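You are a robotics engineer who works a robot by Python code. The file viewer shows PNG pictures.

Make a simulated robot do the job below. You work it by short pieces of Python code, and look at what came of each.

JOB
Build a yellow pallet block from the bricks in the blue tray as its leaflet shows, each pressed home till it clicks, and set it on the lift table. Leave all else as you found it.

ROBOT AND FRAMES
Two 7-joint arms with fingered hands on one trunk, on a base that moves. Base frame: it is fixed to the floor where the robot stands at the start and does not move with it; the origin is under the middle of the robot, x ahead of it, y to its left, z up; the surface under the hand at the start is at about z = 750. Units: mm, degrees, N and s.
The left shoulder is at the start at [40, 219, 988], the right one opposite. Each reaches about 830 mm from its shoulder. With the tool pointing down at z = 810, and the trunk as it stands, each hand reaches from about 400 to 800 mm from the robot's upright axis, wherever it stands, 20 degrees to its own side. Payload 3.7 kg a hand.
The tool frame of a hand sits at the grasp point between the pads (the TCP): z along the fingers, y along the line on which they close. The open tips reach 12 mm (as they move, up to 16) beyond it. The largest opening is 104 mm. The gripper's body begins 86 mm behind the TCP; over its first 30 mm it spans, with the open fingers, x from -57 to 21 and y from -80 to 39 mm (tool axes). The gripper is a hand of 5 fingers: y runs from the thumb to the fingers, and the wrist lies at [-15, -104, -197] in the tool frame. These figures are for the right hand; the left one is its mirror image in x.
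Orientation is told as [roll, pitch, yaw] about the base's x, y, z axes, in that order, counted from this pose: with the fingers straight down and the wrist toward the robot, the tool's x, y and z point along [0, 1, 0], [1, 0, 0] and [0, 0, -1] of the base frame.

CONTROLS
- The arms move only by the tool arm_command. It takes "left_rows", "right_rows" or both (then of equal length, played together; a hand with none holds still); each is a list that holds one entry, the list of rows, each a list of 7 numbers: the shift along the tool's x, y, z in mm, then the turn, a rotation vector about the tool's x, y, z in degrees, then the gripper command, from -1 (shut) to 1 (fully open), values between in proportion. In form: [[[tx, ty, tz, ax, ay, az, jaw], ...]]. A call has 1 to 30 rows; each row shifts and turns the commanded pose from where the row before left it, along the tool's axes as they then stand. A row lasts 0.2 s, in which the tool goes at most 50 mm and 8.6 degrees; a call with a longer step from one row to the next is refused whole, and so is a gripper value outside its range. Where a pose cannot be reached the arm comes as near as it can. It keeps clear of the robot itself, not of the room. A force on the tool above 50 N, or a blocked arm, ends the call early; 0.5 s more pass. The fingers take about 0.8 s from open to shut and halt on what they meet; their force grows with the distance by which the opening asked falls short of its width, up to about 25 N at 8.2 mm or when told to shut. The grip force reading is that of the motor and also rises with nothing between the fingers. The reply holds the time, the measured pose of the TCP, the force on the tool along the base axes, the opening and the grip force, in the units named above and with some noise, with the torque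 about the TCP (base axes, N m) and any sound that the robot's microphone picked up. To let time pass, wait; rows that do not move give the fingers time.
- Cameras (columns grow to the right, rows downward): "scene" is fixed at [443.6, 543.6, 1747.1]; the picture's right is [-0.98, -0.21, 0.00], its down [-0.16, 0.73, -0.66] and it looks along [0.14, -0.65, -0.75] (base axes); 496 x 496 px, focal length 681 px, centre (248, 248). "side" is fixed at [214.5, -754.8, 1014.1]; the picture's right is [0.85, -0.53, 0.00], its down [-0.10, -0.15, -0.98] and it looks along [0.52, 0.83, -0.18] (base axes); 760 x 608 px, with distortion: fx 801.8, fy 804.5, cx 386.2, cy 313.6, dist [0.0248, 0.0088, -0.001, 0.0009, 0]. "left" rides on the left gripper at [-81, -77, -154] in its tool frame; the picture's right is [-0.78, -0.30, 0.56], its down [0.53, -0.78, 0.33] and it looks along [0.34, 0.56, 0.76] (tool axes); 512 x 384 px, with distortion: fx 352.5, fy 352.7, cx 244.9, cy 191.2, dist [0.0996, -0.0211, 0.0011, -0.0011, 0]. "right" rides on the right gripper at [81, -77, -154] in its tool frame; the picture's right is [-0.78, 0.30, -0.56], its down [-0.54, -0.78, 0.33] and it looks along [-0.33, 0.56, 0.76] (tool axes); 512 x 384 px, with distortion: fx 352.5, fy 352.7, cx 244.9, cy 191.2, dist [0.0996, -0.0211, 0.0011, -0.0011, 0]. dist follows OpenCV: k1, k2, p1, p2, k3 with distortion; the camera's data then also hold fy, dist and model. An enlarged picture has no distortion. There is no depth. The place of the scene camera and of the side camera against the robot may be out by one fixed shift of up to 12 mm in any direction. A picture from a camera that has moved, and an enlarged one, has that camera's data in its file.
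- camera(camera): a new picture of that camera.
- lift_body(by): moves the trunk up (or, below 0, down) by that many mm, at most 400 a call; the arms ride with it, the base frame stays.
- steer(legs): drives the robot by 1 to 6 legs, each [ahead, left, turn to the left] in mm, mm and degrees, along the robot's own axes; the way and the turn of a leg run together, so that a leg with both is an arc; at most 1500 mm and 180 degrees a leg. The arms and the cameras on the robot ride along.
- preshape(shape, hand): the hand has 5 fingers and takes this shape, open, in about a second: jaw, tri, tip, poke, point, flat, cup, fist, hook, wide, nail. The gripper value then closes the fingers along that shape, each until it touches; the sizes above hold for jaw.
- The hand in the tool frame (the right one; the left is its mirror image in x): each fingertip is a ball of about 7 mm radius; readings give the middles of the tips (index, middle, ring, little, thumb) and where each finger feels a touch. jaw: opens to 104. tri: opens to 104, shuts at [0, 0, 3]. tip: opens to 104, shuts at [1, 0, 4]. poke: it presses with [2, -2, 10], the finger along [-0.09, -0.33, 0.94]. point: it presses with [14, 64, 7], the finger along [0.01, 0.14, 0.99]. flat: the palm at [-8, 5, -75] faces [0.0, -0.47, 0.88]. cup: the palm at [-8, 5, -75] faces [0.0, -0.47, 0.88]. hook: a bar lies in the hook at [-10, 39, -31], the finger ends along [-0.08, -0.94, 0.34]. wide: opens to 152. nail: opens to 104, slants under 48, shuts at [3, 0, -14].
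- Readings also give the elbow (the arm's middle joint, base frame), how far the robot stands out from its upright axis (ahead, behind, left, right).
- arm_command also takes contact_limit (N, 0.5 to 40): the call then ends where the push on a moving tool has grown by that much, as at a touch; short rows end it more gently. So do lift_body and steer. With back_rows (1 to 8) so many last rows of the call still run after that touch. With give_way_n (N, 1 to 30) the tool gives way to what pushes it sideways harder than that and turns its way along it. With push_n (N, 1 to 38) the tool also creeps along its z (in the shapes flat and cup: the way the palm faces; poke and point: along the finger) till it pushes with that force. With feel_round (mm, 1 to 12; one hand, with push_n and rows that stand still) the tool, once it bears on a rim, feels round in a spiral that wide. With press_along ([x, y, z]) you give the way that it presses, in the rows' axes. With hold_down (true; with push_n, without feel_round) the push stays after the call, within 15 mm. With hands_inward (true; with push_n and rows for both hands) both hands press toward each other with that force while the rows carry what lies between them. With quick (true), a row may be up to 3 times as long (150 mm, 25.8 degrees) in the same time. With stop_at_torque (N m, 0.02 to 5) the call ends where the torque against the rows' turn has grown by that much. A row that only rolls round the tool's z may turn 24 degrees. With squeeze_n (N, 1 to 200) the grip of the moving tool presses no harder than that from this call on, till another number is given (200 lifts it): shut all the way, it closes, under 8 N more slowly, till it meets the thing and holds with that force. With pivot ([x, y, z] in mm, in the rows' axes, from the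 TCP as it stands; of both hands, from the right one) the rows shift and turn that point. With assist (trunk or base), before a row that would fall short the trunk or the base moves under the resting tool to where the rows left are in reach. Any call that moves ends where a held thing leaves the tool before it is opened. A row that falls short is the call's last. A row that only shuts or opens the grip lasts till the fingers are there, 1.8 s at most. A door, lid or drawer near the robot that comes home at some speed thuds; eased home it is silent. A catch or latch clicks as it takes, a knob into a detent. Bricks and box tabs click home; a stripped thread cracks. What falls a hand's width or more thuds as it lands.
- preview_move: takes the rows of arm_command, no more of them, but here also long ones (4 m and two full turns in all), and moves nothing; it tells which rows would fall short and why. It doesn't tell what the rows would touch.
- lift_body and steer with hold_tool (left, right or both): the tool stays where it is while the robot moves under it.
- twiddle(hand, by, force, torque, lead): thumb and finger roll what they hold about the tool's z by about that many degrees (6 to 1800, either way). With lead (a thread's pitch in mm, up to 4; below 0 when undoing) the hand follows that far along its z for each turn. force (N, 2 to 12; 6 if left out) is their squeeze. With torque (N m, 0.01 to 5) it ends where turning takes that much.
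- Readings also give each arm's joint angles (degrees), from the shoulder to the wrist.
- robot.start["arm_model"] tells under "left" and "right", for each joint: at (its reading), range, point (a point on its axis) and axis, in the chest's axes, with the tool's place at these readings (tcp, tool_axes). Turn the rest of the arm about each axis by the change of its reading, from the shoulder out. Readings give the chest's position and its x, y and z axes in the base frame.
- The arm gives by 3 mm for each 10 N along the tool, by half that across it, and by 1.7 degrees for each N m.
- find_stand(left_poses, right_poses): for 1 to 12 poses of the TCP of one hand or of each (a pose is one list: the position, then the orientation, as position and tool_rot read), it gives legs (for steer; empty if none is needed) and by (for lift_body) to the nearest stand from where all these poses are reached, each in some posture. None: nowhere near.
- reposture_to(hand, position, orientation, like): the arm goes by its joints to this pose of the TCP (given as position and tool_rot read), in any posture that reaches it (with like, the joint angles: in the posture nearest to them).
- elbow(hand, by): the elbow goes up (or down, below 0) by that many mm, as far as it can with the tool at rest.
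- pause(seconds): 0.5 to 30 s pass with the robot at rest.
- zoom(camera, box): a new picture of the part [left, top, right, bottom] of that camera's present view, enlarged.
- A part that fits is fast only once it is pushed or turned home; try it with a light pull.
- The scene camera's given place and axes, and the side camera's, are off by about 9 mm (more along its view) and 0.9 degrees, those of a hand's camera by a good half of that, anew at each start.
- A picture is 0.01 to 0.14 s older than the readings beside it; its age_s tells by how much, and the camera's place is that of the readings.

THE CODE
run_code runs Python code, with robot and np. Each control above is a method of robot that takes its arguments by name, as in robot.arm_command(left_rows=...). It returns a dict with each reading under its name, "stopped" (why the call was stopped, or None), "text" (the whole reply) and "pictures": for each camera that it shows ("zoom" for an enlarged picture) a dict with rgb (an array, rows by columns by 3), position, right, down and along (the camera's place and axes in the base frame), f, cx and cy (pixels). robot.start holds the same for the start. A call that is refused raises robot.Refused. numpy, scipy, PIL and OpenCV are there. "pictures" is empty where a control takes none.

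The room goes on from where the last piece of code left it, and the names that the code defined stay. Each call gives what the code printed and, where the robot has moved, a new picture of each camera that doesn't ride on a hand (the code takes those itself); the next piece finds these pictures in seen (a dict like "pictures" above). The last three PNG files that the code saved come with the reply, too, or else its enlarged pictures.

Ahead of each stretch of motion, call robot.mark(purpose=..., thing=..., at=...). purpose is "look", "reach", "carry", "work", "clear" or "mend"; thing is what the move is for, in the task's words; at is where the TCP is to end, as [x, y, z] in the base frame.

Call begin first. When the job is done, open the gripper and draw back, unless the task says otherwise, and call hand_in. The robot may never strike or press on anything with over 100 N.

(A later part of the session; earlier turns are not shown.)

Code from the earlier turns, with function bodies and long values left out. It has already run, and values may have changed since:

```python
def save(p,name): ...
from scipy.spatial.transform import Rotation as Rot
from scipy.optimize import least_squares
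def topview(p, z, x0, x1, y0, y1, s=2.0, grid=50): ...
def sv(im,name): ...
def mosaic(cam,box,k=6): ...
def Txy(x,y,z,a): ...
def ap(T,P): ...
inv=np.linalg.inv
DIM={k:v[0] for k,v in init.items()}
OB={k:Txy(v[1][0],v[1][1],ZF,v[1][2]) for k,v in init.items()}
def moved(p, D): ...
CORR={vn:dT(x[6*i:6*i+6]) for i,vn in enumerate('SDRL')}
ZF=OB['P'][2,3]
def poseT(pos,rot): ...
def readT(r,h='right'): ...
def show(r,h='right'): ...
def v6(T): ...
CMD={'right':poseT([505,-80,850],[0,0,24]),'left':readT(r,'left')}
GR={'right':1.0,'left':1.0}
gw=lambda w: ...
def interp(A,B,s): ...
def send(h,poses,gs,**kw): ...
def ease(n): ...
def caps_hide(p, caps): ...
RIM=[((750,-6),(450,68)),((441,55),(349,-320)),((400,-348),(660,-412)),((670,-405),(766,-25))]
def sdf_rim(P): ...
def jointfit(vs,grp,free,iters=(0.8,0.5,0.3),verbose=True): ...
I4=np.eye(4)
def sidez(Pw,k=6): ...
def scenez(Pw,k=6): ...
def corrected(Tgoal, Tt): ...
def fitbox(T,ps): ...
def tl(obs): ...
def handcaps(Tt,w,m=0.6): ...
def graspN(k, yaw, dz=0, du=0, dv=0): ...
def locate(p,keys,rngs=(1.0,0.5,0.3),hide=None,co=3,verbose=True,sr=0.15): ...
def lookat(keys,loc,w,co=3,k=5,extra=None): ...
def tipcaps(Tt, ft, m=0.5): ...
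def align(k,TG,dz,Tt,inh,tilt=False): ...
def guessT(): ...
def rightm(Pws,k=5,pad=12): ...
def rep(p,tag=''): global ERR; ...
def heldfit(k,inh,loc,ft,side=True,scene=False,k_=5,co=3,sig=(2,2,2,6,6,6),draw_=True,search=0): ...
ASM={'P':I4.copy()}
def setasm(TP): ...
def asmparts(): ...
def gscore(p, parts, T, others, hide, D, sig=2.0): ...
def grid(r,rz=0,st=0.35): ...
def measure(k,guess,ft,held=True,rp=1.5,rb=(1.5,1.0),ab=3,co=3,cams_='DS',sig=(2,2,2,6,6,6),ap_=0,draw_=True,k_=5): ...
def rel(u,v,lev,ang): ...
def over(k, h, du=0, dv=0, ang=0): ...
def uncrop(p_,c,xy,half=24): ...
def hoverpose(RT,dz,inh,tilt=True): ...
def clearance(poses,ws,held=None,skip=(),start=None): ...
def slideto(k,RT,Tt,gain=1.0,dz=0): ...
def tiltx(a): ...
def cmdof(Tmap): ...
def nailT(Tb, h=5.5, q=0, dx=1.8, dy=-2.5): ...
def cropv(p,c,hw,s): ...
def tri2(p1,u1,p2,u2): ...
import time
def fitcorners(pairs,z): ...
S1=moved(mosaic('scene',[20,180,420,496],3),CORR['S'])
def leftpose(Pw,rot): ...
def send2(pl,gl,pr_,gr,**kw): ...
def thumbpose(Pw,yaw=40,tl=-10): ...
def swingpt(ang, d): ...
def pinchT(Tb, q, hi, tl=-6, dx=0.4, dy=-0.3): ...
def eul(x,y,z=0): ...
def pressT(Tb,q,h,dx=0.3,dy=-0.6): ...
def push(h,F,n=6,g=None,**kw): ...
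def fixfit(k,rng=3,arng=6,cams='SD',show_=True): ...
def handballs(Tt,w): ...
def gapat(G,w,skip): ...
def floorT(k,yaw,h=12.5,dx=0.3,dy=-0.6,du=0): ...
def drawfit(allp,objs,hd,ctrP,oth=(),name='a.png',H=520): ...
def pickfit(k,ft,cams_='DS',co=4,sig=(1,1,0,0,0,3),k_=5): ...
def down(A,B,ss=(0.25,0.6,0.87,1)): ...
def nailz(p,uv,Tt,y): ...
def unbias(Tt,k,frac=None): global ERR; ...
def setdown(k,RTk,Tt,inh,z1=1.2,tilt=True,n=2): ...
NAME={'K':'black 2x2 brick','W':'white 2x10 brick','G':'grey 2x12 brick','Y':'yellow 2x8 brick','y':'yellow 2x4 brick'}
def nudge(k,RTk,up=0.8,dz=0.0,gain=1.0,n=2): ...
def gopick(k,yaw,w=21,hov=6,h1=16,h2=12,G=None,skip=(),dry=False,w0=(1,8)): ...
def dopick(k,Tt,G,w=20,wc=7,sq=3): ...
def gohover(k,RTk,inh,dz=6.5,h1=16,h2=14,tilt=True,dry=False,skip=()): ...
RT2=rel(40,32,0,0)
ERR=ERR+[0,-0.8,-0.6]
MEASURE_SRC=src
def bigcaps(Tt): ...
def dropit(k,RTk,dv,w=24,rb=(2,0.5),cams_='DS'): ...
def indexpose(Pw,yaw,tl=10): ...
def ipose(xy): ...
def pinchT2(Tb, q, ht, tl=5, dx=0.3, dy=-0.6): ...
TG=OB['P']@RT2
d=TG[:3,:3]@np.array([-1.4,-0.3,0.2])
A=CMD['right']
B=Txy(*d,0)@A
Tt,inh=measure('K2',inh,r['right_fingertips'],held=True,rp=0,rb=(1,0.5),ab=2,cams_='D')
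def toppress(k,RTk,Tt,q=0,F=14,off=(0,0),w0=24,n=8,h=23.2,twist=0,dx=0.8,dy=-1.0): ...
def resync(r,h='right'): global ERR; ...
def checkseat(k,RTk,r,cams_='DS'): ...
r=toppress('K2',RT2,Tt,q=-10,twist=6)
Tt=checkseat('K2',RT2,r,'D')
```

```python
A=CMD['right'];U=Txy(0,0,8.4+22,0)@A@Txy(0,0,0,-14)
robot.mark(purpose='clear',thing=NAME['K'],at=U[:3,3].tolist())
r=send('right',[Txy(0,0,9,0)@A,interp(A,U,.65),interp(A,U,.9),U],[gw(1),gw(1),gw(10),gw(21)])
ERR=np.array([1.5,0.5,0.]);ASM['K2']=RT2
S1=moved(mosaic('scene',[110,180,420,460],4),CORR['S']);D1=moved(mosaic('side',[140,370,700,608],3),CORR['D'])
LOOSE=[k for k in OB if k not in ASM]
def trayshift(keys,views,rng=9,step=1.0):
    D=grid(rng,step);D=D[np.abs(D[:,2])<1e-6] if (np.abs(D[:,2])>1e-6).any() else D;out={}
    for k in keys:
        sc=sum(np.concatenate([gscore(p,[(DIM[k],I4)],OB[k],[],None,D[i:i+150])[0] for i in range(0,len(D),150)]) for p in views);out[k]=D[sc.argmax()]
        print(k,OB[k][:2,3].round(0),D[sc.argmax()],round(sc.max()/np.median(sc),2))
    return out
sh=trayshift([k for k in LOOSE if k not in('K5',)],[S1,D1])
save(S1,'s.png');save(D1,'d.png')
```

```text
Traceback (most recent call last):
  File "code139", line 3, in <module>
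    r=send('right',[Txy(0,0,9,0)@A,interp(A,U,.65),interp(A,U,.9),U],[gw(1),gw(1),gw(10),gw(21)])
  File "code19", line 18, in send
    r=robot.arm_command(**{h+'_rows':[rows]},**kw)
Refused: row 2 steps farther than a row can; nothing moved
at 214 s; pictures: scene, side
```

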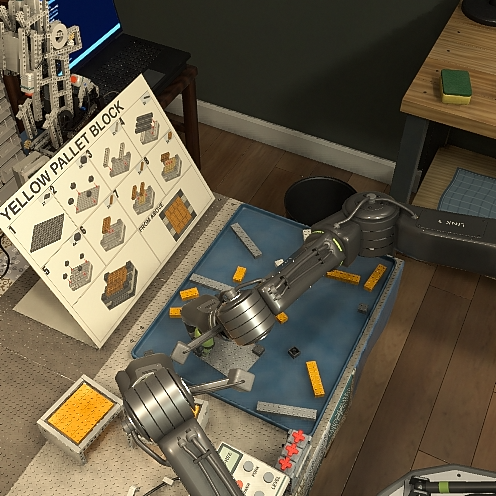

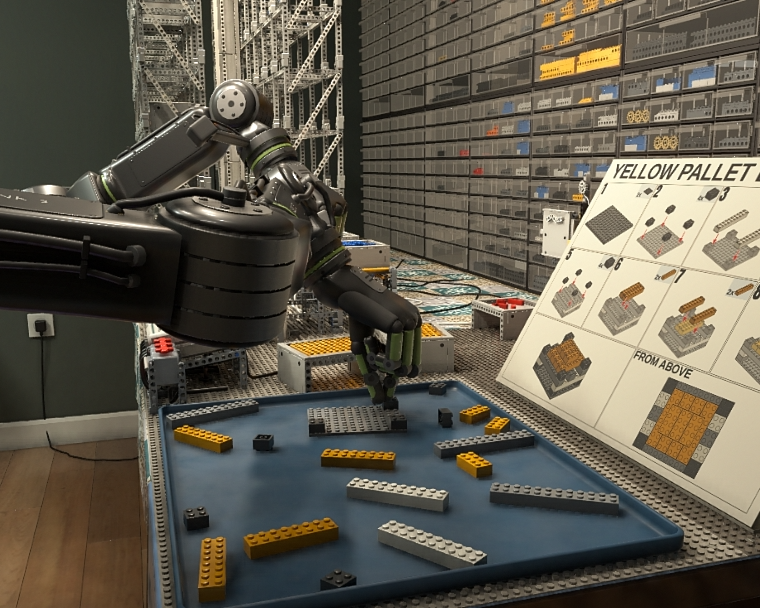

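```python
A=CMD['right'];U=Txy(0,0,8.4+20,0)@A@Txy(0,0,0,-12)
robot.mark(purpose='clear',thing=NAME['K'],at=U[:3,3].tolist())
r=send('right',[Txy(0,0,9,0)@A,interp(A,U,.6),interp(A,U,.88),U],gw(1))
ERR=np.array([1.5,0.5,0.]);ASM['K2']=RT2
S1=moved(mosaic('scene',[110,180,420,460],4),CORR['S']);D1=moved(mosaic('side',[140,370,700,608],3),CORR['D'])
LOOSE=[k for k in OB if k not in ASM]
def trayshift(keys,views,rng=9,step=1.0):
    D=grid(rng,step);D=D[np.abs(D[:,2])<1e-6] if (np.abs(D[:,2])>1e-6).any() else D;out={}
    for k in keys:
        sc=sum(np.concatenate([gscore(p,[(DIM[k],I4)],OB[k],[],None,D[i:i+150])[0] for i in range(0,len(D),150)]) for p in views);out[k]=D[sc.argmax()]
        print(k,OB[k][:2,3].round(0),D[sc.argmax()],round(sc.max()/np.median(sc),2))
    return out
print(grid(1,1.0))
sh=trayshift([k for k in LOOSE if k not in('K5',)],[S1,D1])
save(S1,'s.png');save(D1,'d.png')
```

```text
t 215.8 pos [651.7, -48.5, 794.8] rot [-0.2, 0.0, -29.4] F [-0.1, -0.9, 0.2] Tq [0.02, 0.0, -0.04] w 0.3 gf 3.2 stopped: None
    {"right joints allow a turn about the tool's z of": [70.0, -140.0]}
[[-0.88 -0.88 -0.88]
 [-0.88 -0.88 -0.53]
 [-0.88 -0.88 -0.18]
 [-0.88 -0.88  0.17]
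 [-0.88 -0.88  0.52]
 [-0.88 -0.88  0.88]
 [-0.88 -0.53 -0.88]
 [-0.88 -0.53 -0.53]
 [-0.88 -0.53 -0.18]
 [-0.88 -0.53  0.17]
 [-0.88 -0.53  0.52]
 [-0.88 -0.53  0.88]
 [-0.88 -0.18 -0.88]
 [-0.88 -0.18 -0.53]
 [-0.88 -0.18 -0.18]
 [-0.88 -0.18  0.17]
 [-0.88 -0.18  0.52]
 [-0.88 -0.18  0.88]
 [-0.88  0.17 -0.88]
 [-0.88  0.17 -0.53]
 [-0.88  0.17 -0.18]
 [-0.88  0.17  0.17]
 [-0.88  0.17  0.52]
 [-0.88  0.17  0.88]
 [-0.88  0.52 -0.88]
 [-0.88  0.52 -0.53]
 [-0.88  0.52 -0.18]
 [-0.88  0.52  0.17]
 [-0.88  0.52  0.52]
 [-0.88  0.52  0.88]
 [-0.88  0.88 -0.88]
 [-0.88  0.88 -0.53]
 [-0.88  0.88 -0.18]
 [-0.88  0.88  0.17]
 [-0.88  0.88  0.52]
 [-0.88  0.88  0.88]
 [-0.53 -0.88 -0.88]
 [-0.53 -0.88 -0.53]
 [-0.53 -0.88 -0.18]
 [-0.53 -0.88  0.17]
 [-0.53 -0.88  0.52]
 [-0.53 -0.88  0.88]
 [-0.53 -0.53 -0.88]
 [-0.53 -0.53 -0.53]
 [-0.53 -0.53 -0.18]
 [-0.53 -0.53  0.17]
 [-0.53 -0.53  0.52]
 [-0.53 -0.53  0.88]
 [-0.53 -0.18 -0.88]
 [-0.53 -0.18 -0.53]
 [-0.53 -0.18 -0.18]
 [-0.53 -0.18  0.17]
 [-0.53 -0.18  0.52]
 [-0.53 -0.18  0.88]
 [-0.53  0.17 -0.88]
 [-0.53  0.17 -0.53]
 [-0.53  0.17 -0.18]
 [-0.53  0.17  0.17]
 [-0.53  0.17  0.52]
 [-0.53  0.17  0.88]
 [-0.53  0.52 -0.88]
 [-0.53  0.52 -0.53]
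 [-0.53  0.52 -0.18]
 [-0.53  0.52  0.17]
 [-0.53  0.52  0.52]
 [-0.53  0.52  0.88]
 [-0.53  0.88 -0.88]
 [-0.53  0.88 -0.53]
 [-0.53  0.88 -0.18]
 [-0.53  0.88  0.17]
 [-0.53  0.88  0.52]
 [-0.53  0.88  0.88]
 [-0.18 -0.88 -0.88]
 [-0.18 -0.88 -0.53]
 [-0.18 -0.88 -0.18]
 [-0.18 -0.88  0.17]
 [-0.18 -0.88  0.52]
 [-0.18 -0.88  0.88]
 [-0.18 -0.53 -0.88]
 [-0.18 -0.53 -0.53]
 [-0.18 -0.53 -0.18]
 [-0.18 -0.53  0.17]
 [-0.18 -0.53  0.52]
 [-0.18 -0.53  0.88]
 [-0.18 -0.18 -0.88]
 [-0.18 -0.18 -0.53]
 [-0.18 -0.18 -0.18]
 [-0.18 -0.18  0.17]
 [-0.18 -0.18  0.52]
 [-0.18 -0.18  0.88]
 [-0.18  0.17 -0.88]
 [-0.18  0.17 -0.53]
 [-0.18  0.17 -0.18]
 [-0.18  0.17  0.17]
 [-0.18  0.17  0.52]
 [-0.18  0.17  0.88]
 [-0.18  0.52 -0.88]
 [-0.18  0.52 -0.53]
 [-0.18  0.52 -0.18]
 [-0.18  0.52  0.17]
 [-0.18  0.52  0.52]
 [-0.18  0.52  0.88]
 [-0.18  0.88 -0.88]
 [-0.18  0.88 -0.53]
 [-0.18  0.88 -0.18]
 [-0.18  0.88  0.17]
 [-0.18  0.88  0.52]
 [-0.18  0.88  0.88]
 [ 0.17 -0.88 -0.88]
 [ 0.17 -0.88 -0.53]
 [ 0.17 -0.88 -0.18]
 [ 0.17 -0.88  0.17]
 [ 0.17 -0.88  0.52]
 [ 0.17 -0.88  0.88]
 [ 0.17 -0.53 -0.88]
 [ 0.17 -0.53 -0.53]
 [ 0.17 -0.53 -0.18]
 [ 0.17 -0.53  0.17]
 [ 0.17 -0.53  0.52]
 [ 0.17 -0.53  0.88]
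 [ 0.17 -0.18 -0.88]
 [ 0.17 -0.18 -0.53]
 [ 0.17 -0.18 -0.18]
 [ 0.17 -0.18  0.17]
 [ 0.17 -0.18  0.52]
 [ 0.17 -0.18  0.88]
 [ 0.17  0.17 -0.88]
 [ 0.17  0.17 -0.53]
 [ 0.17  0.17 -0.18]
 [ 0.17  0.17  0.17]
 [ 0.17  0.17  0.52]
 [ 0.17  0.17  0.88]
 [ 0.17  0.52 -0.88]
 [ 0.17  0.52 -0.53]
 [ 0.17  0.52 -0.18]
 [ 0.17  0.52  0.17]
 [ 0.17  0.52  0.52]
 [ 0.17  0.52  0.88]
 [ 0.17  0.88 -0.88]
 [ 0.17  0.88 -0.53]
 [ 0.17  0.88 -0.18]
 [ 0.17  0.88  0.17]
 [ 0.17  0.88  0.52]
 [ 0.17  0.88  0.88]
 [ 0.52 -0.88 -0.88]
 [ 0.52 -0.88 -0.53]
 [ 0.52 -0.88 -0.18]
 [ 0.52 -0.88  0.17]
 [ 0.52 -0.88  0.52]
 [ 0.52 -0.88  0.88]
 [ 0.52 -0.53 -0.88]
 [ 0.52 -0.53 -0.53]
 [ 0.52 -0.53 -0.18]
 [ 0.52 -0.53  0.17]
 [ 0.52 -0.53  0.52]
 [ 0.52 -0.53  0.88]
 [ 0.52 -0.18 -0.88]
 [ 0.52 -0.18 -0.53]
 [ 0.52 -0.18 -0.18]
 [ 0.52 -0.18  0.17]
 [ 0.52 -0.18  0.52]
 [ 0.52 -0.18  0.88]
 [ 0.52  0.17 -0.88]
 [ 0.52  0.17 -0.53]
 [ 0.52  0.17 -0.18]
 [ 0.52  0.17  0.17]
 [ 0.52  0.17  0.52]
 [ 0.52  0.17  0.88]
 [ 0.52  0.52 -0.88]
 [ 0.52  0.52 -0.53]
 [ 0.52  0.52 -0.18]
 [ 0.52  0.52  0.17]
 [ 0.52  0.52  0.52]
 [ 0.52  0.52  0.88]
 [ 0.52  0.88 -0.88]
 [ 0.52  0.88 -0.53]
 [ 0.52  0.88 -0.18]
 [ 0.52  0.88  0.17]
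 [ 0.52  0.88  0.52]
 [ 0.52  0.88  0.88]
 [ 0.88 -0.88 -0.88]
 [ 0.88 -0.88 -0.53]
 [ 0.88 -0.88 -0.18]
 [ 0.88 -0.88  0.17]
 [ 0.88 -0.88  0.52]
 [ 0.88 -0.88  0.88]
 [ 0.88 -0.53 -0.88]
 [ 0.88 -0.53 -0.53]
 [ 0.88 -0.53 -0.18]
 [ 0.88 -0.53  0.17]
 [ 0.88 -0.53  0.52]
 [ 0.88 -0.53  0.88]
 [ 0.88 -0.18 -0.88]
 [ 0.88 -0.18 -0.53]
 [ 0.88 -0.18 -0.18]
 [ 0.88 -0.18  0.17]
 [ 0.88 -0.18  0.52]
 [ 0.88 -0.18  0.88]
 [ 0.88  0.17 -0.88]
 [ 0.88  0.17 -0.53]
 [ 0.88  0.17 -0.18]
 [ 0.88  0.17  0.17]
 [ 0.88  0.17  0.52]
 [ 0.88  0.17  0.88]
 [ 0.88  0.52 -0.88]
 [ 0.88  0.52 -0.53]
 [ 0.88  0.52 -0.18]
 [ 0.88  0.52  0.17]
 [ 0.88  0.52  0.52]
 [ 0.88  0.52  0.88]
 [ 0.88  0.88 -0.88]
 [ 0.88  0.88 -0.53]
 [ 0.88  0.88 -0.18]
 [ 0.88  0.88  0.17]
 [ 0.88  0.88  0.52]
 [ 0.88  0.88  0.88]]
Traceback (most recent call last):
  File "code140", line 14, in <module>
    sh=trayshift([k for k in LOOSE if k not in('K5',)],[S1,D1])
  File "code140", line 10, in trayshift
    sc=sum(np.concatenate([gscore(p,[(DIM[k],I4)],OB[k],[],None,D[i:i+150])[0] for i in range(0,len(D),150)]) for p in views);out[k]=D[sc.argmax()]
  File "code140", line 10, in <genexpr>
    sc=sum(np.concatenate([gscore(p,[(DIM[k],I4)],OB[k],[],None,D[i:i+150])[0] for i in range(0,len(D),150)]) for p in views);out[k]=D[sc.argmax()]
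           ~~~~~~~~~~~~~~^^^^^^^^^^^^^^^^^^^^^^^^^^^^^^^^^^^^^^^^^^^^^^^^^^^^^^^^^^^^^^^^^^^^^^^^^^^^^^^^^^^^
ValueError: need at least one array to concatenate
at 216 s; pictures: scene, side, 1432_zoom.png, 1433_zoom.png, 1434_zoom.png
```

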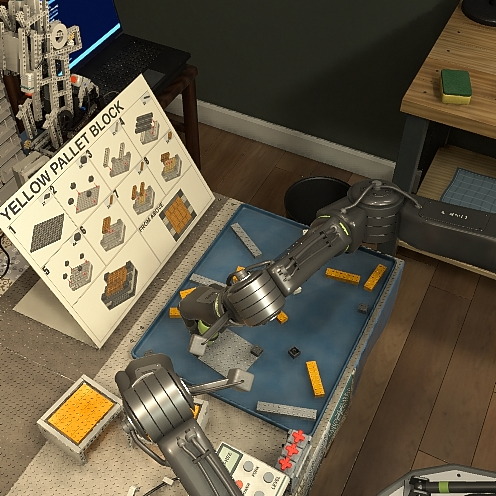

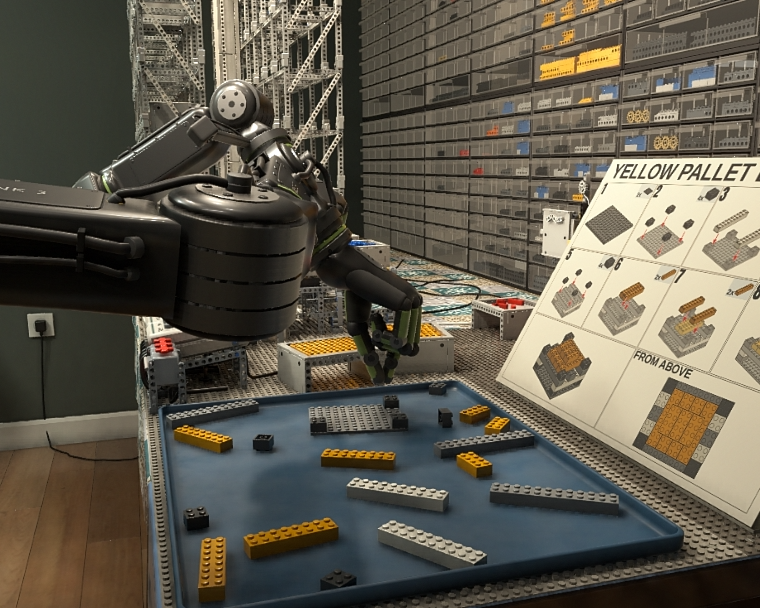

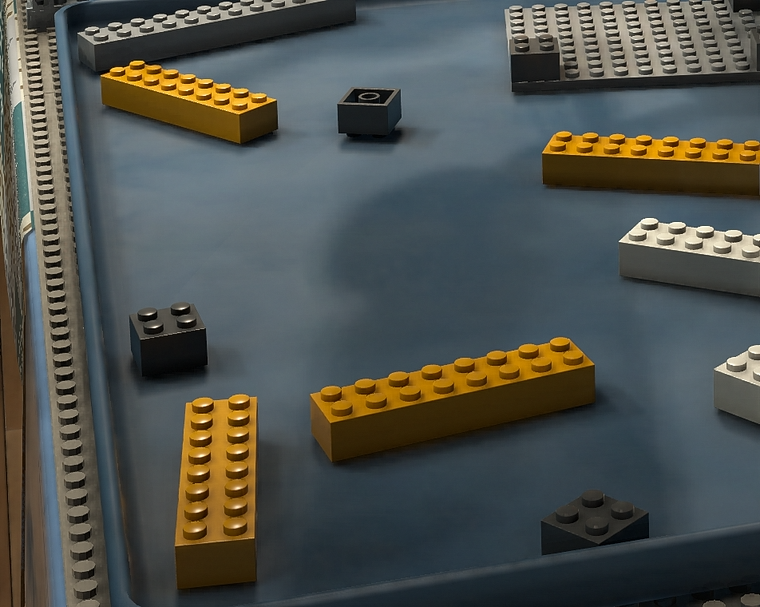

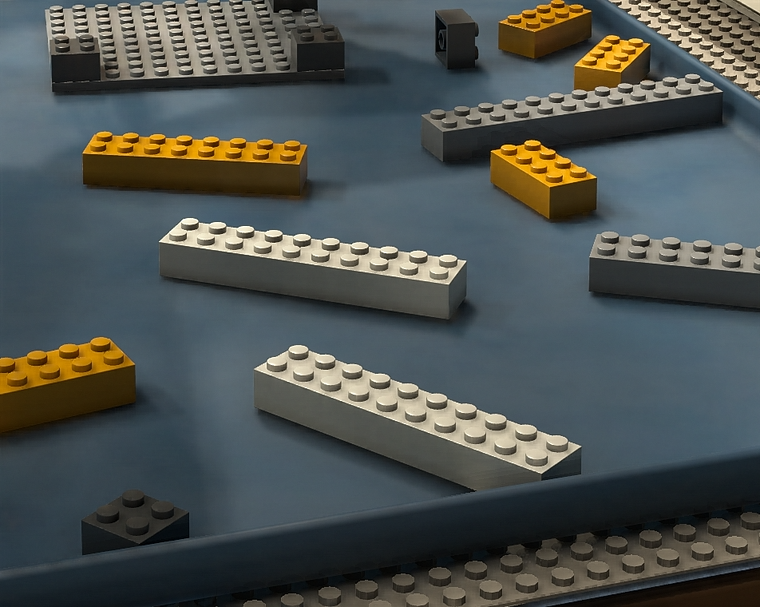

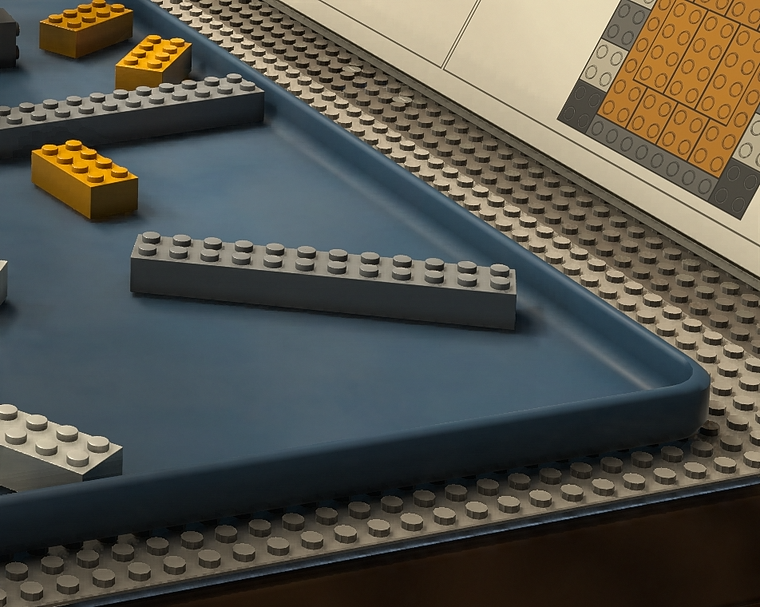

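```python
def grid2(r,s):
    a=np.arange(-r,r+1e-6,s);return np.array([(x,y,0) for x in a for y in a])
def trayshift(keys,views,rng=9,step=0.7):
    D=grid2(rng,step);out={}
    for k in keys:
        sc=sum(np.concatenate([gscore(p,[(DIM[k],I4)],OB[k],[],None,D[i:i+150])[0] for i in range(0,len(D),150)]) for p in views);out[k]=(D[sc.argmax()],sc.max()/np.median(sc))
    return out
sh=trayshift([k for k in LOOSE if k not in('K5',)],[S1,D1])
for k,v in sh.items():print(k,OB[k][:2,3].round(0),v[0][:2].round(1),round(v[1],2))
```

```text
K1 [739. -21.] [ 3.6 -3.4] 2.24
K6 [ 674. -117.] [ 2.9 -2.7] 2.88
K7 [ 437. -345.] [ 0.8 -0.6] 2.89
K8 [ 393. -206.] [2.2 0.1] 2.99
W1 [ 541. -248.] [ 2.2 -1.3] 2.64
W2 [ 513. -334.] [ 0.8 -1.3] 3.42
G1 [ 670. -195.] [ 2.2 -2.7] 2.36
G2 [ 638. -319.] [ 1.5 -2.7] 3.08
G3 [490.  28.] [ 5.  -0.6] 2.56
Y1 [ 552. -167.] [ 2.9 -1.3] 2.39
Y2 [ 439. -272.] [ 1.5 -0.6] 3.73
Y3 [ 379. -283.] [1.5 0.1] 4.77
Y4 [454. -41.] [ 4.3 -0.6] 3.44
y1 [ 716. -120.] [ 3.6 -2.7] 2.63
y2 [ 710. -165.] [ 2.9 -2.7] 2.9
y3 [ 630. -231.] [ 2.2 -2. ] 2.7
at 216 s; pictures: none, as the robot has not moved
```

```python
TRAY=np.eye(4)
def applytray(sh):
    global RIM,TRAY
    ks=[k for k,v in sh.items() if v[1]>1.8];A_=np.array([OB[k][:3,3] for k in ks]);B_=A_+np.array([sh[k][0] for k in ks]);c=Txy(560,-170,0,0)
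    f=lambda x:(ap(c@Txy(x[0],x[1],0,x[2])@inv(c),A_)-B_)[:,:2].ravel()
    s=least_squares(f,[0,0,0],loss='soft_l1',f_scale=0.4);M=c@Txy(s.x[0],s.x[1],0,s.x[2])@inv(c);print('tray',s.x,np.abs(s.fun).max().round(1))
    for k in OB:
        if k not in ASM: OB[k]=M@OB[k]
    RIM[:]=[tuple(tuple(ap(M,np.array([*p,0.]))[:2]) for p in seg) for seg in RIM];TRAY=M@TRAY;print('tray total',v6(inv(c)@TRAY@c)[[0,1,5]]);return M
M=applytray(sh)
print([round(float(sdf_rim(np.array([[740,y,ZF+3]],float))[0]),1) for y in(-20,-15,-10,-5,0,5)])
def platefind(rng=12,arng=6,views=None):
    c=OB['P'][:3,3];views=views or [sidez(c,4),scenez(c,4)];parts=asmparts();hd=caps_hide(views[0],handcaps(guessT(),30,3)+bigcaps(guessT()))
    D=grid2(rng,1.0);res=[]
    for da in np.arange(-arng,arng+0.01,1.0):
        T2=OB['P']@Txy(0,0,0,da);sc=sum(np.concatenate([gscore(p,parts,T2,[],hd,D[i:i+160])[0] for i in range(0,len(D),160)]) for p in views);res.append((sc.max(),da,D[sc.argmax()]))
    res.sort(key=lambda x:-x[0]);print([(round(a,2),b,c[:2].tolist()) for a,b,c in res[:3]])
    OB['P']=Txy(*res[0][2],0)@OB['P']@Txy(0,0,0,res[0][1]);setasm(OB['P'])
t0=time.time();platefind(10,3);print(time.time()-t0)
ERR=np.array(r['right_position'])-CMD['right'][:3,3]+[1,0,0]
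Tt,_=measure(None,None,r['right_fingertips'],rp=1.5,ap_=0.7);print(v6(OB['P']))
pz=sidez(OB['P'][:3,3]);save(pz,'d.png')
```

```text
tray [ 2.7  -1.56 -0.56] 0.5
tray total [ 2.7  -1.56 -0.56]
[10.8, 6.0, 1.1, -2.3, 2.6, 7.4]
[(np.float64(636.49), np.float64(0.0), [10.0, -1.0]), (np.float64(631.11), np.float64(1.0), [10.0, -1.0]), (np.float64(523.4), np.float64(-1.0), [10.0, -2.0])]
8.873380422592163
[('R', 'A', 1011, 1026, 0.27), ('D', 'A', 1891, 2151, 0.62), ('S', 'A', 1221, 1584, 0.77)]
plate moved [-0.01  0.04  0.45]
 tool [654.15 -48.5  795.01] [ -0.21  -0.1  -29.29]  minus cmd [-0.25  1.9   1.16] [-0.07 -0.16  0.29]
[614.45 -60.56 750.78   0.     0.   -24.9 ]
at 216 s; pictures: a.png, d.png
```

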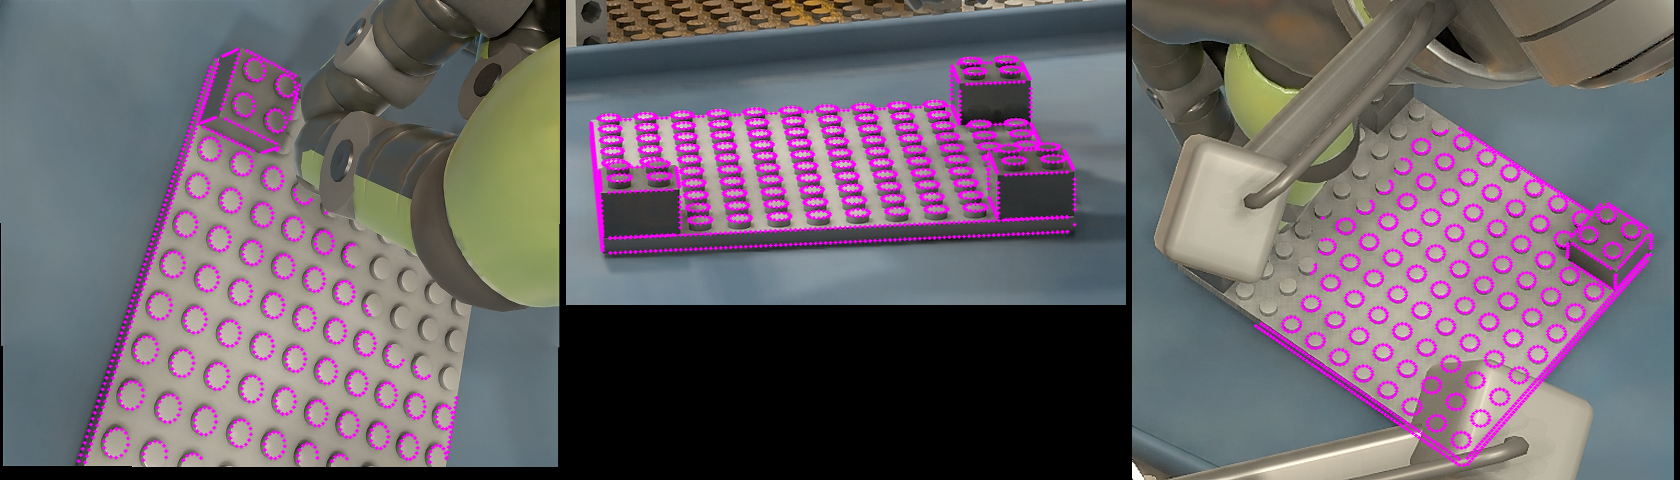

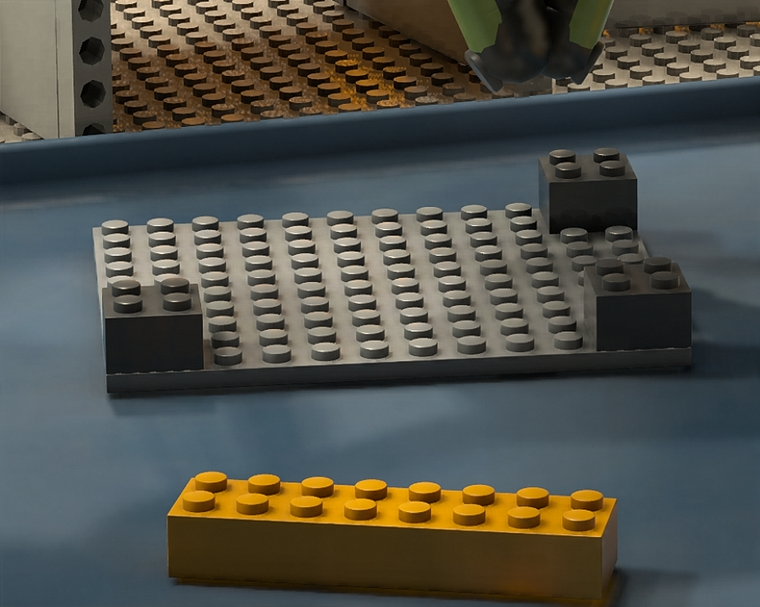

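```python
def platefit6(keys=None):
    c=OB['P'][:3,3];views=[sidez(c,5),scenez(c,5)];hd=caps_hide(views[0],handcaps(guessT(),30,3)+bigcaps(guessT()))
    vs=[dict(p=p,hide=hd,sig=[0]*6,tag=t,piv=I4,skip=['rest']) for t,p in zip('DS',views)]
    rest=[(DIM[j],OB[j]) for j in OB if j not in ASM and np.linalg.norm(OB[j][:3,3]-c)<150]
    ps_,G,Dv,Ms=jointfit(vs,{'A':(asmparts(),OB['P']),'rest':(rest,I4)},{'A':[1,1,1,1,1,1]},iters=(1.0,0.5,0.3,0.3));print(v6(inv(OB['P'])@G['A']));return G['A']
T=platefit6()
for k in('Y1','W1','y3','G2'):
    c=OB[k][:3,3];vs=[dict(p=p,hide=None,sig=[0]*6,tag=t,piv=I4,skip=['rest']) for t,p in(('D',D1),('S',S1))]
    ps_,G,Dv,Ms=jointfit(vs,{k:([(DIM[k],I4)],OB[k]),'rest':([],I4)},{k:[1,1,1,0,0,1]},iters=(1.0,0.5,0.3,0.3));print(k,v6(inv(OB[k])@G[k]))
```

```text
[('D', 'A', 1995, 2152, 0.3), ('S', 'A', 1153, 1487, 0.55)]
[-0.04 -0.32  0.23  0.2  -0.04 -0.09]
[('D', 'Y1', 360, 428, 0.23), ('S', 'Y1', 193, 467, 0.32)]
Y1 [ 0.12 -0.11  0.04  0.    0.   -0.21]
[('D', 'W1', 509, 520, 0.25), ('S', 'W1', 194, 571, 0.66)]
W1 [ 0.09 -0.23  0.14  0.    0.   -0.21]
[('D', 'y3', 209, 238, 0.27), ('S', 'y3', 121, 259, 0.4)]
y3 [-0.1  -0.1   0.02  0.    0.   -0.16]
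[('D', 'G2', 578, 595, 0.27), ('S', 'G2', 579, 673, 0.32)]
G2 [ 0.1  -0.02  0.03  0.    0.   -0.01]
at 216 s; pictures: 1450_zoom.png, 1451_zoom.png
```

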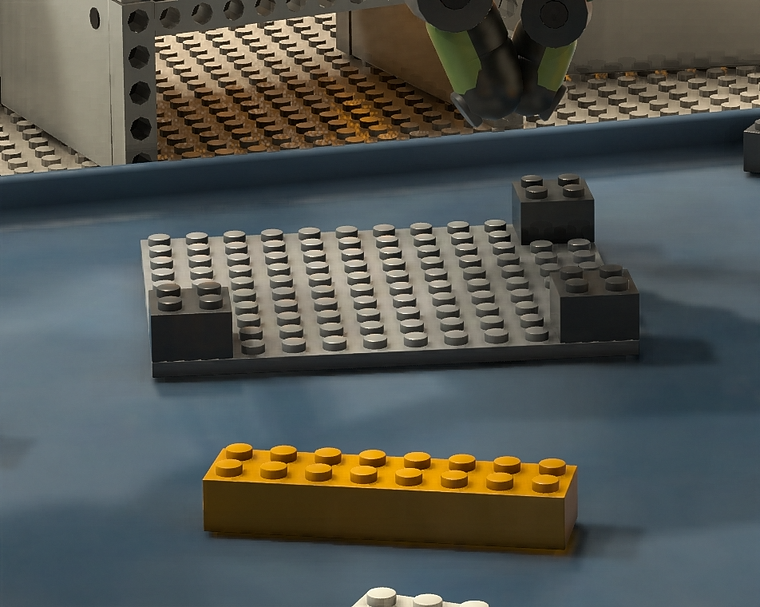

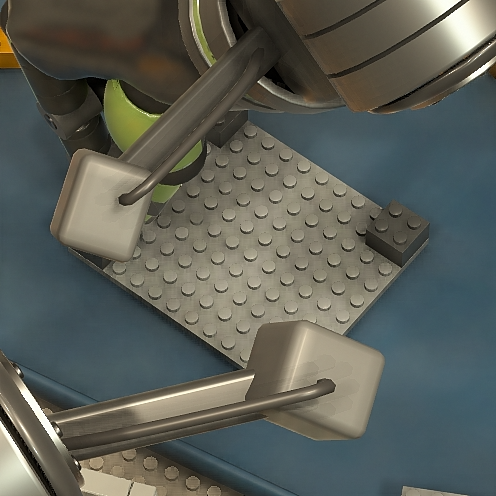

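```python
src=MEASURE_SRC.replace("TP=OB['P'].copy();","TP=Txy(*OB['P'][:2,3],ZF+0.05,yawof(OB['P']));").replace("{'A':[1,1,0,0,0,1]}","{'A':[1,1,0.15,0.1,0.1,1]}");MEASURE_SRC=src;exec(src)
fixfit('K1',rng=1.5,arng=3)
G=floorT('K1',34,h=19.7,dx=0.2,dy=-0.6)
r=gopick('K1',34,w=4,hov=7,h1=6,h2=10,G=G,w0=(2,4))
Tt=pickfit('K1',r['right_fingertips']);Tt=unbias(Tt,'K1');print(Tt[2,3]-ZF,ERR,r['right_fingertips'])
```

```text
[('S', 'K1', 71, 155, 0.43), ('D', 'K1', 131, 142, 0.26)]
K1 moved [-0.32 -0.05 -0.02] now [742.75 -24.64  34.32]
13 [ 0.    0.   34.32] [(15.2, 'K2'), (16.3, 'K2'), (17.2, 'K2'), (17.9, 'K2'), (17.2, 'K2'), (16.4, 'K2'), (16.7, 'K2'), (17.8, 'K1'), (14.0, 'K1'), (11.5, 'K1'), (8.7, 'K1'), (6.3, 'rim'), (3.9, 'rim')]
t 219.1 pos [741.2, -24.7, 779.6] rot [-0.1, 0.1, 34.6] F [0.6, 0.5, 0.8] Tq [0.06, -0.01, 0.0] w 0.3 gf 0.0 stopped: None
    {"right joints allow a turn about the tool's z of": [80.0, -30.0]}
[('R', 'K1', 77, 79, 0.17), ('D', 'K1', 93, 118, 0.28), ('S', 'K1', 26, 90, 0.62)]
K1 moved [ 0.04 -0.05  0.    0.    0.    0.22]
 tool [743.03 -25.24 779.01] [ 0.02  0.01 34.31]  minus cmd [-0.32  0.8   0.07] [ 0.02  0.01 -0.01]
tips in brick [[4.1, -0.2, 21.2], [-9.1, -1.0, 22.9]] TCP over floor 25.61
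26.85593574908603 [-1.09  0.98  1.32] [[0.8, 4.2, 4.4], [-8.7, -4.7, -46.3], [-25.2, -7.7, -55.9], [-36.7, -8.0, -62.3], [0.0, -9.0, 2.7]]
at 220 s; pictures: scene, side, a.png
```

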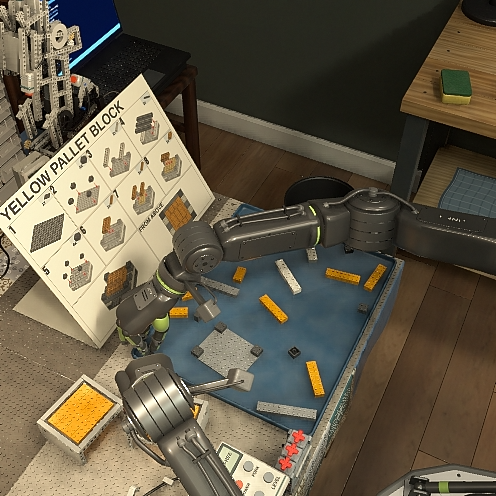

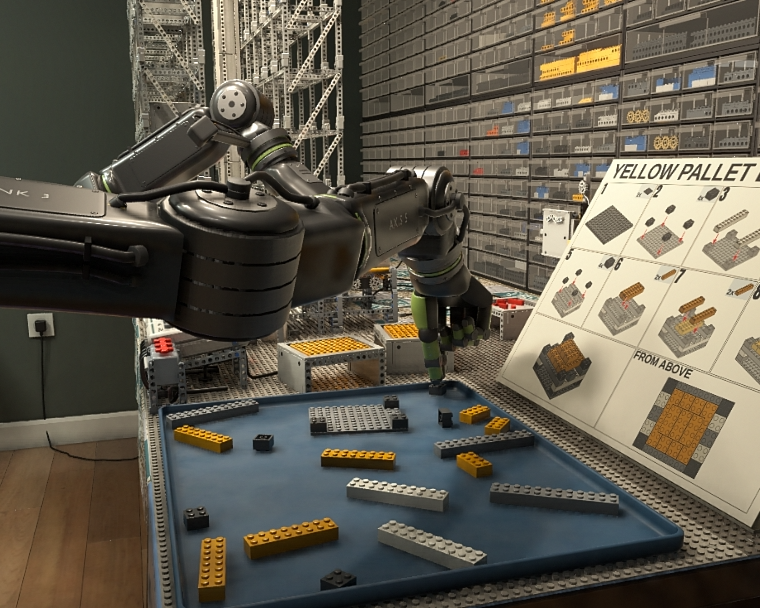

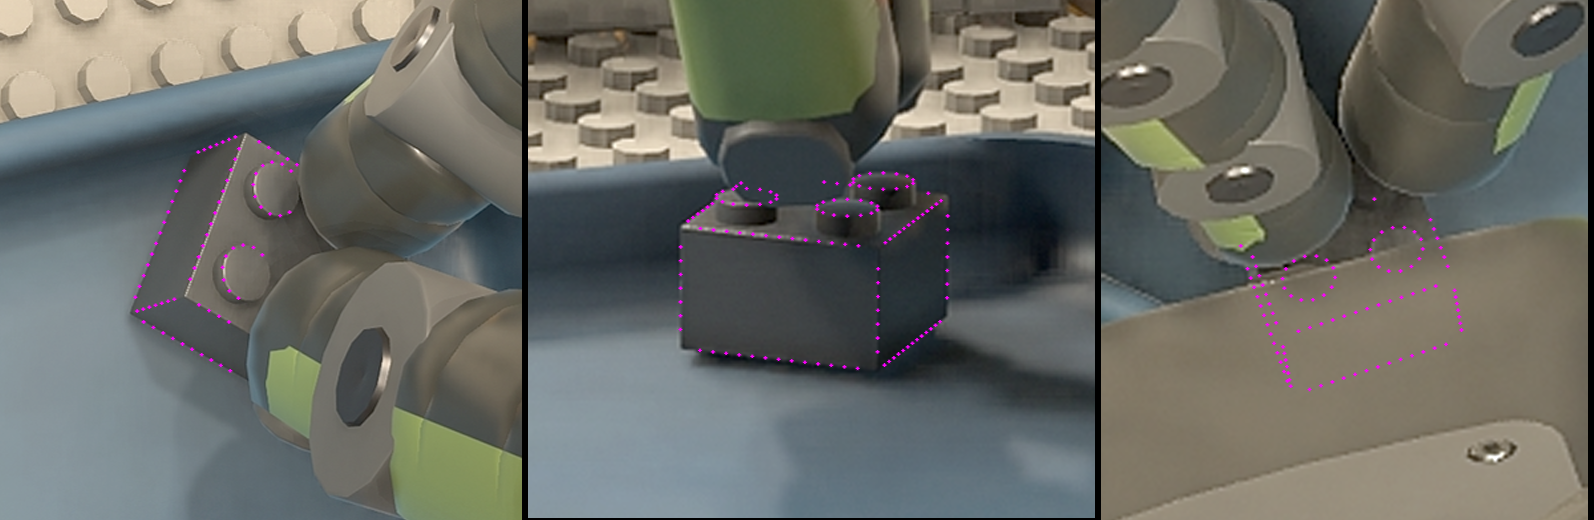

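```python
Tb=OB['K1'].copy();IDX=np.array([0.3,18.2,3.9])
def ipose(p):
    T=poseT([0,0,0],[0,0,34.3])@tiltx(7);T[:3,3]=ap(Tb,np.array(p,float))-T[:3,:3]@IDX;return corrected(T,Tt)
A=CMD['right'];pts=[(11,0.8,22.5),(11,0.8,19),(10.5,0.8,16.8),(8.5,0.8,15.2),(6,0.5,13.8),(3,-0.5,13),(-1,-2.5,12.5),(-3,-4,12.5),(-2,-3.5,14)]
ps=[interp(A,ipose(pts[0]),.6)]+[ipose(p) for p in pts]
robot.mark(purpose='reach',thing=NAME['K'],at=ps[-1][:3,3].tolist())
r=send('right',ps+[ps[-1]],gw(22));print(r['right_fingertips'])
c=ap(Tb,np.array([-15,-5,0.]));pr=rightm(np.array([c+[-20,-20,0],c+[20,20,0],c+[-20,20,0],c+[20,-20,0]]),4);pz=sidez(c)
sv(topview(pr,ZF+9.6,c[0]-30,c[0]+35,c[1]-30,c[1]+40,9,grid=10),'t.png');save(pz,'d.png')
```

```text
t 222.2 pos [726.6, -37.7, 773.4] rot [-0.2, 6.9, 34.4] F [-0.3, -0.3, 0.5] Tq [-0.01, 0.01, -0.01] w 20.0 gf 0.0 stopped: None
    {"right joints allow a turn about the tool's z of": [80.0, -20.0]}
[[-0.2, 17.8, 3.4], [-8.7, -4.7, -46.3], [-25.2, -7.7, -55.9], [-36.0, -8.3, -62.2], [0.7, -18.9, 2.6]]
at 222 s; pictures: scene, side, t.png, d.png
```

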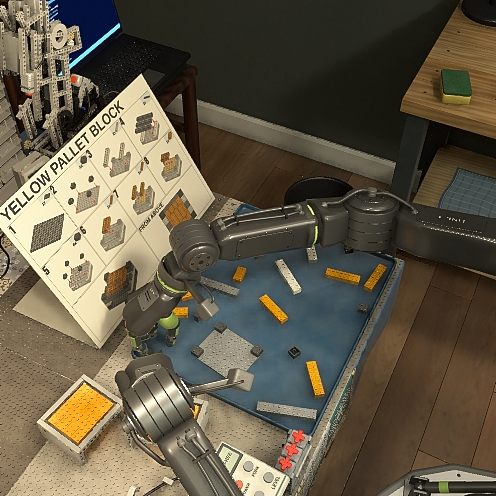

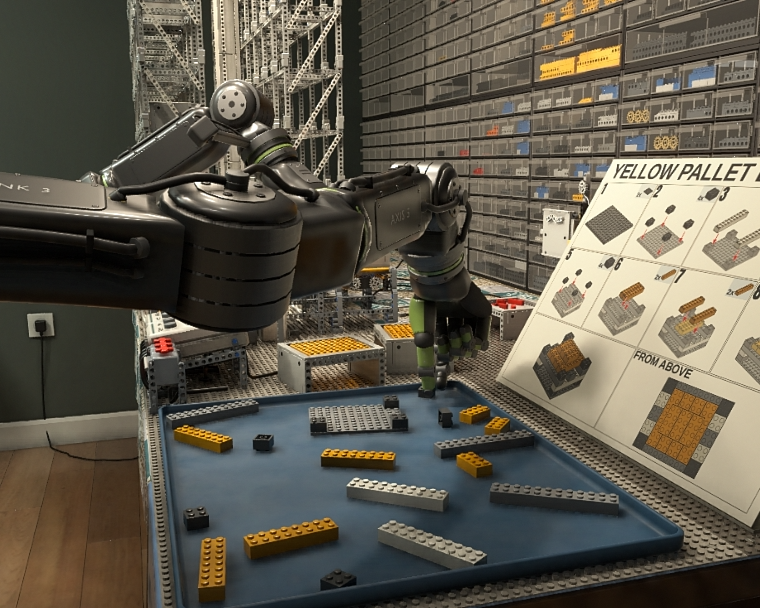

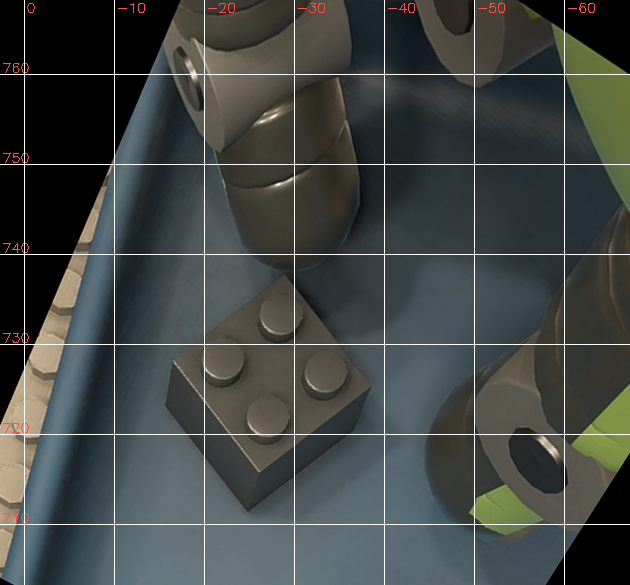

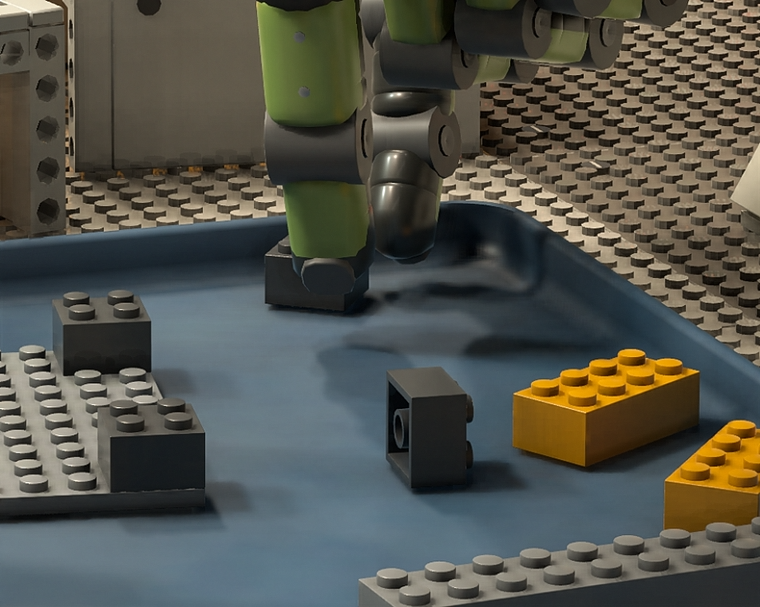

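```python
OB['K1']=Txy(726.7,-27.4,ZF,38)
Tt=pickfit('K1',r['right_fingertips'],cams_='D',sig=(1.5,1.5,0,0,0,4));Tt=unbias(Tt,'K1');print(v6(OB['K1']),ERR)
for yw in(38,30,24,18):
    G=poseT([*OB['K1'][:2,3],ZF+12.5],[0,0,yw])@Txy(-0.1,0.3,0,0);print(yw,gapat(G,20.5,()),gapat(G,20.5,('K1',)))
```

```text
[('R', 'K1', 154, 155, 0.22), ('D', 'K1', 43, 46, 0.16)]
K1 moved [-0.21  0.9   0.    0.    0.   -0.27]
 tool [728.49 -38.13 772.01] [ 0.01  6.94 34.33]  minus cmd [-1.13  1.37 -0.16] [ 0.02 -0.05  0.02]
tips in brick [[12.3, -12.1, 13.1], [-23.9, -9.1, 18.3]] TCP over floor 18.61
[725.98 -26.82 750.78   0.     0.    37.73] [-1.78  1.55  1.09]
38 [(-3.0, 'rim'), (1.8, 'K1')] [(-3.0, 'rim'), (24.4, 'K2')]
30 [(-1.0, 'rim'), (1.7, 'K1')] [(-1.0, 'rim'), (22.9, 'K2')]
24 [(0.8, 'rim'), (1.4, 'K1')] [(0.8, 'rim'), (22.2, 'K2')]
18 [(0.8, 'K1'), (2.8, 'rim')] [(2.8, 'rim'), (22.0, 'K2')]
at 222 s; pictures: a.png
```

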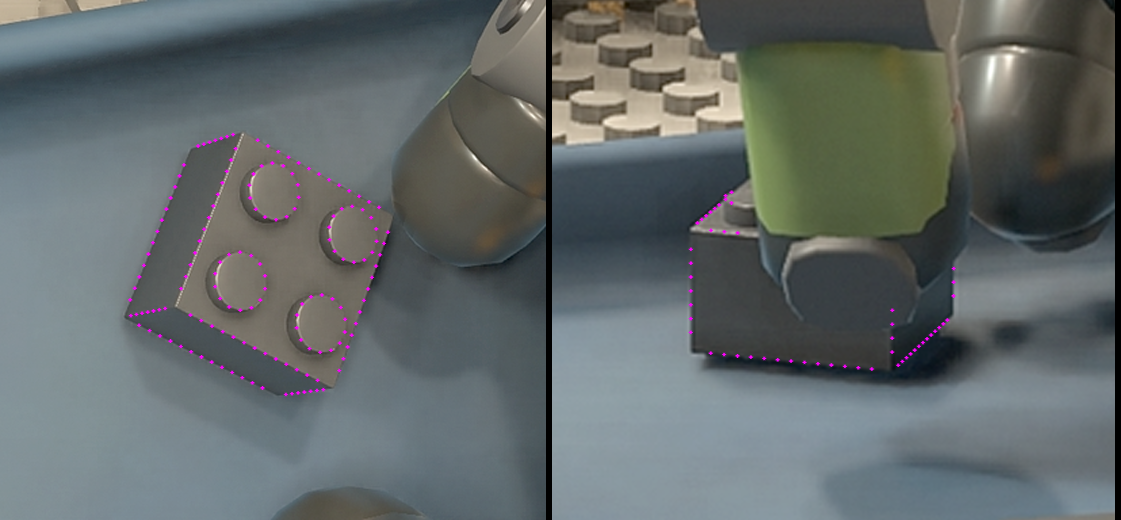

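```python
G=poseT([*OB['K1'][:2,3],ZF+12.5],[0,0,23])@Txy(-0.1,0,0,0);A=CMD['right'];B=corrected(Txy(0,0,3.5,0)@G,Tt)
ax=OB['K1'][:3,0]
ps=[Txy(*(ax*2.2+[0,0,1.5]),0)@interp(A,B,.25),Txy(*(ax*2+[0,0,2]),0)@interp(A,B,.65),Txy(0,0,1,0)@interp(A,B,.95),B,B];print(clearance(ps,22))
robot.mark(purpose='reach',thing=NAME['K'],at=G[:3,3].tolist())
r=send('right',ps,gw(22))
Tt=pickfit('K1',r['right_fingertips'],cams_='D');Tt=unbias(Tt,'K1');print(Tt[2,3]-ZF,ERR)
```

```text
[(-0.5, 'K1'), (2.0, 'K1'), (1.5, 'rim'), (0.9, 'rim'), (0.9, 'rim')]
t 223.3 pos [725.8, -25.8, 767.8] rot [0.0, 0.1, 23.2] F [0.5, 0.5, 0.5] Tq [0.05, 0.0, 0.0] w 20.0 gf 0.0 stopped: None
    {"right joints allow a turn about the tool's z of": [70.0, -50.0]}
[('R', 'K1', 134, 137, 0.3), ('D', 'K1', 79, 89, 0.3)]
K1 moved [-0.33 -0.06  0.    0.    0.    0.08]
 tool [726.93 -26.56 767.99] [ 0.01  0.04 23.06]  minus cmd [-0.61  1.58 -0.31] [ 0.03 -0.01  0.08]
tips in brick [[18.4, -5.5, 11.2], [-16.9, 4.8, 12.0]] TCP over floor 14.59
15.762816211194377 [-1.32  1.91  0.86]
at 223 s; pictures: scene, side, a.png
```

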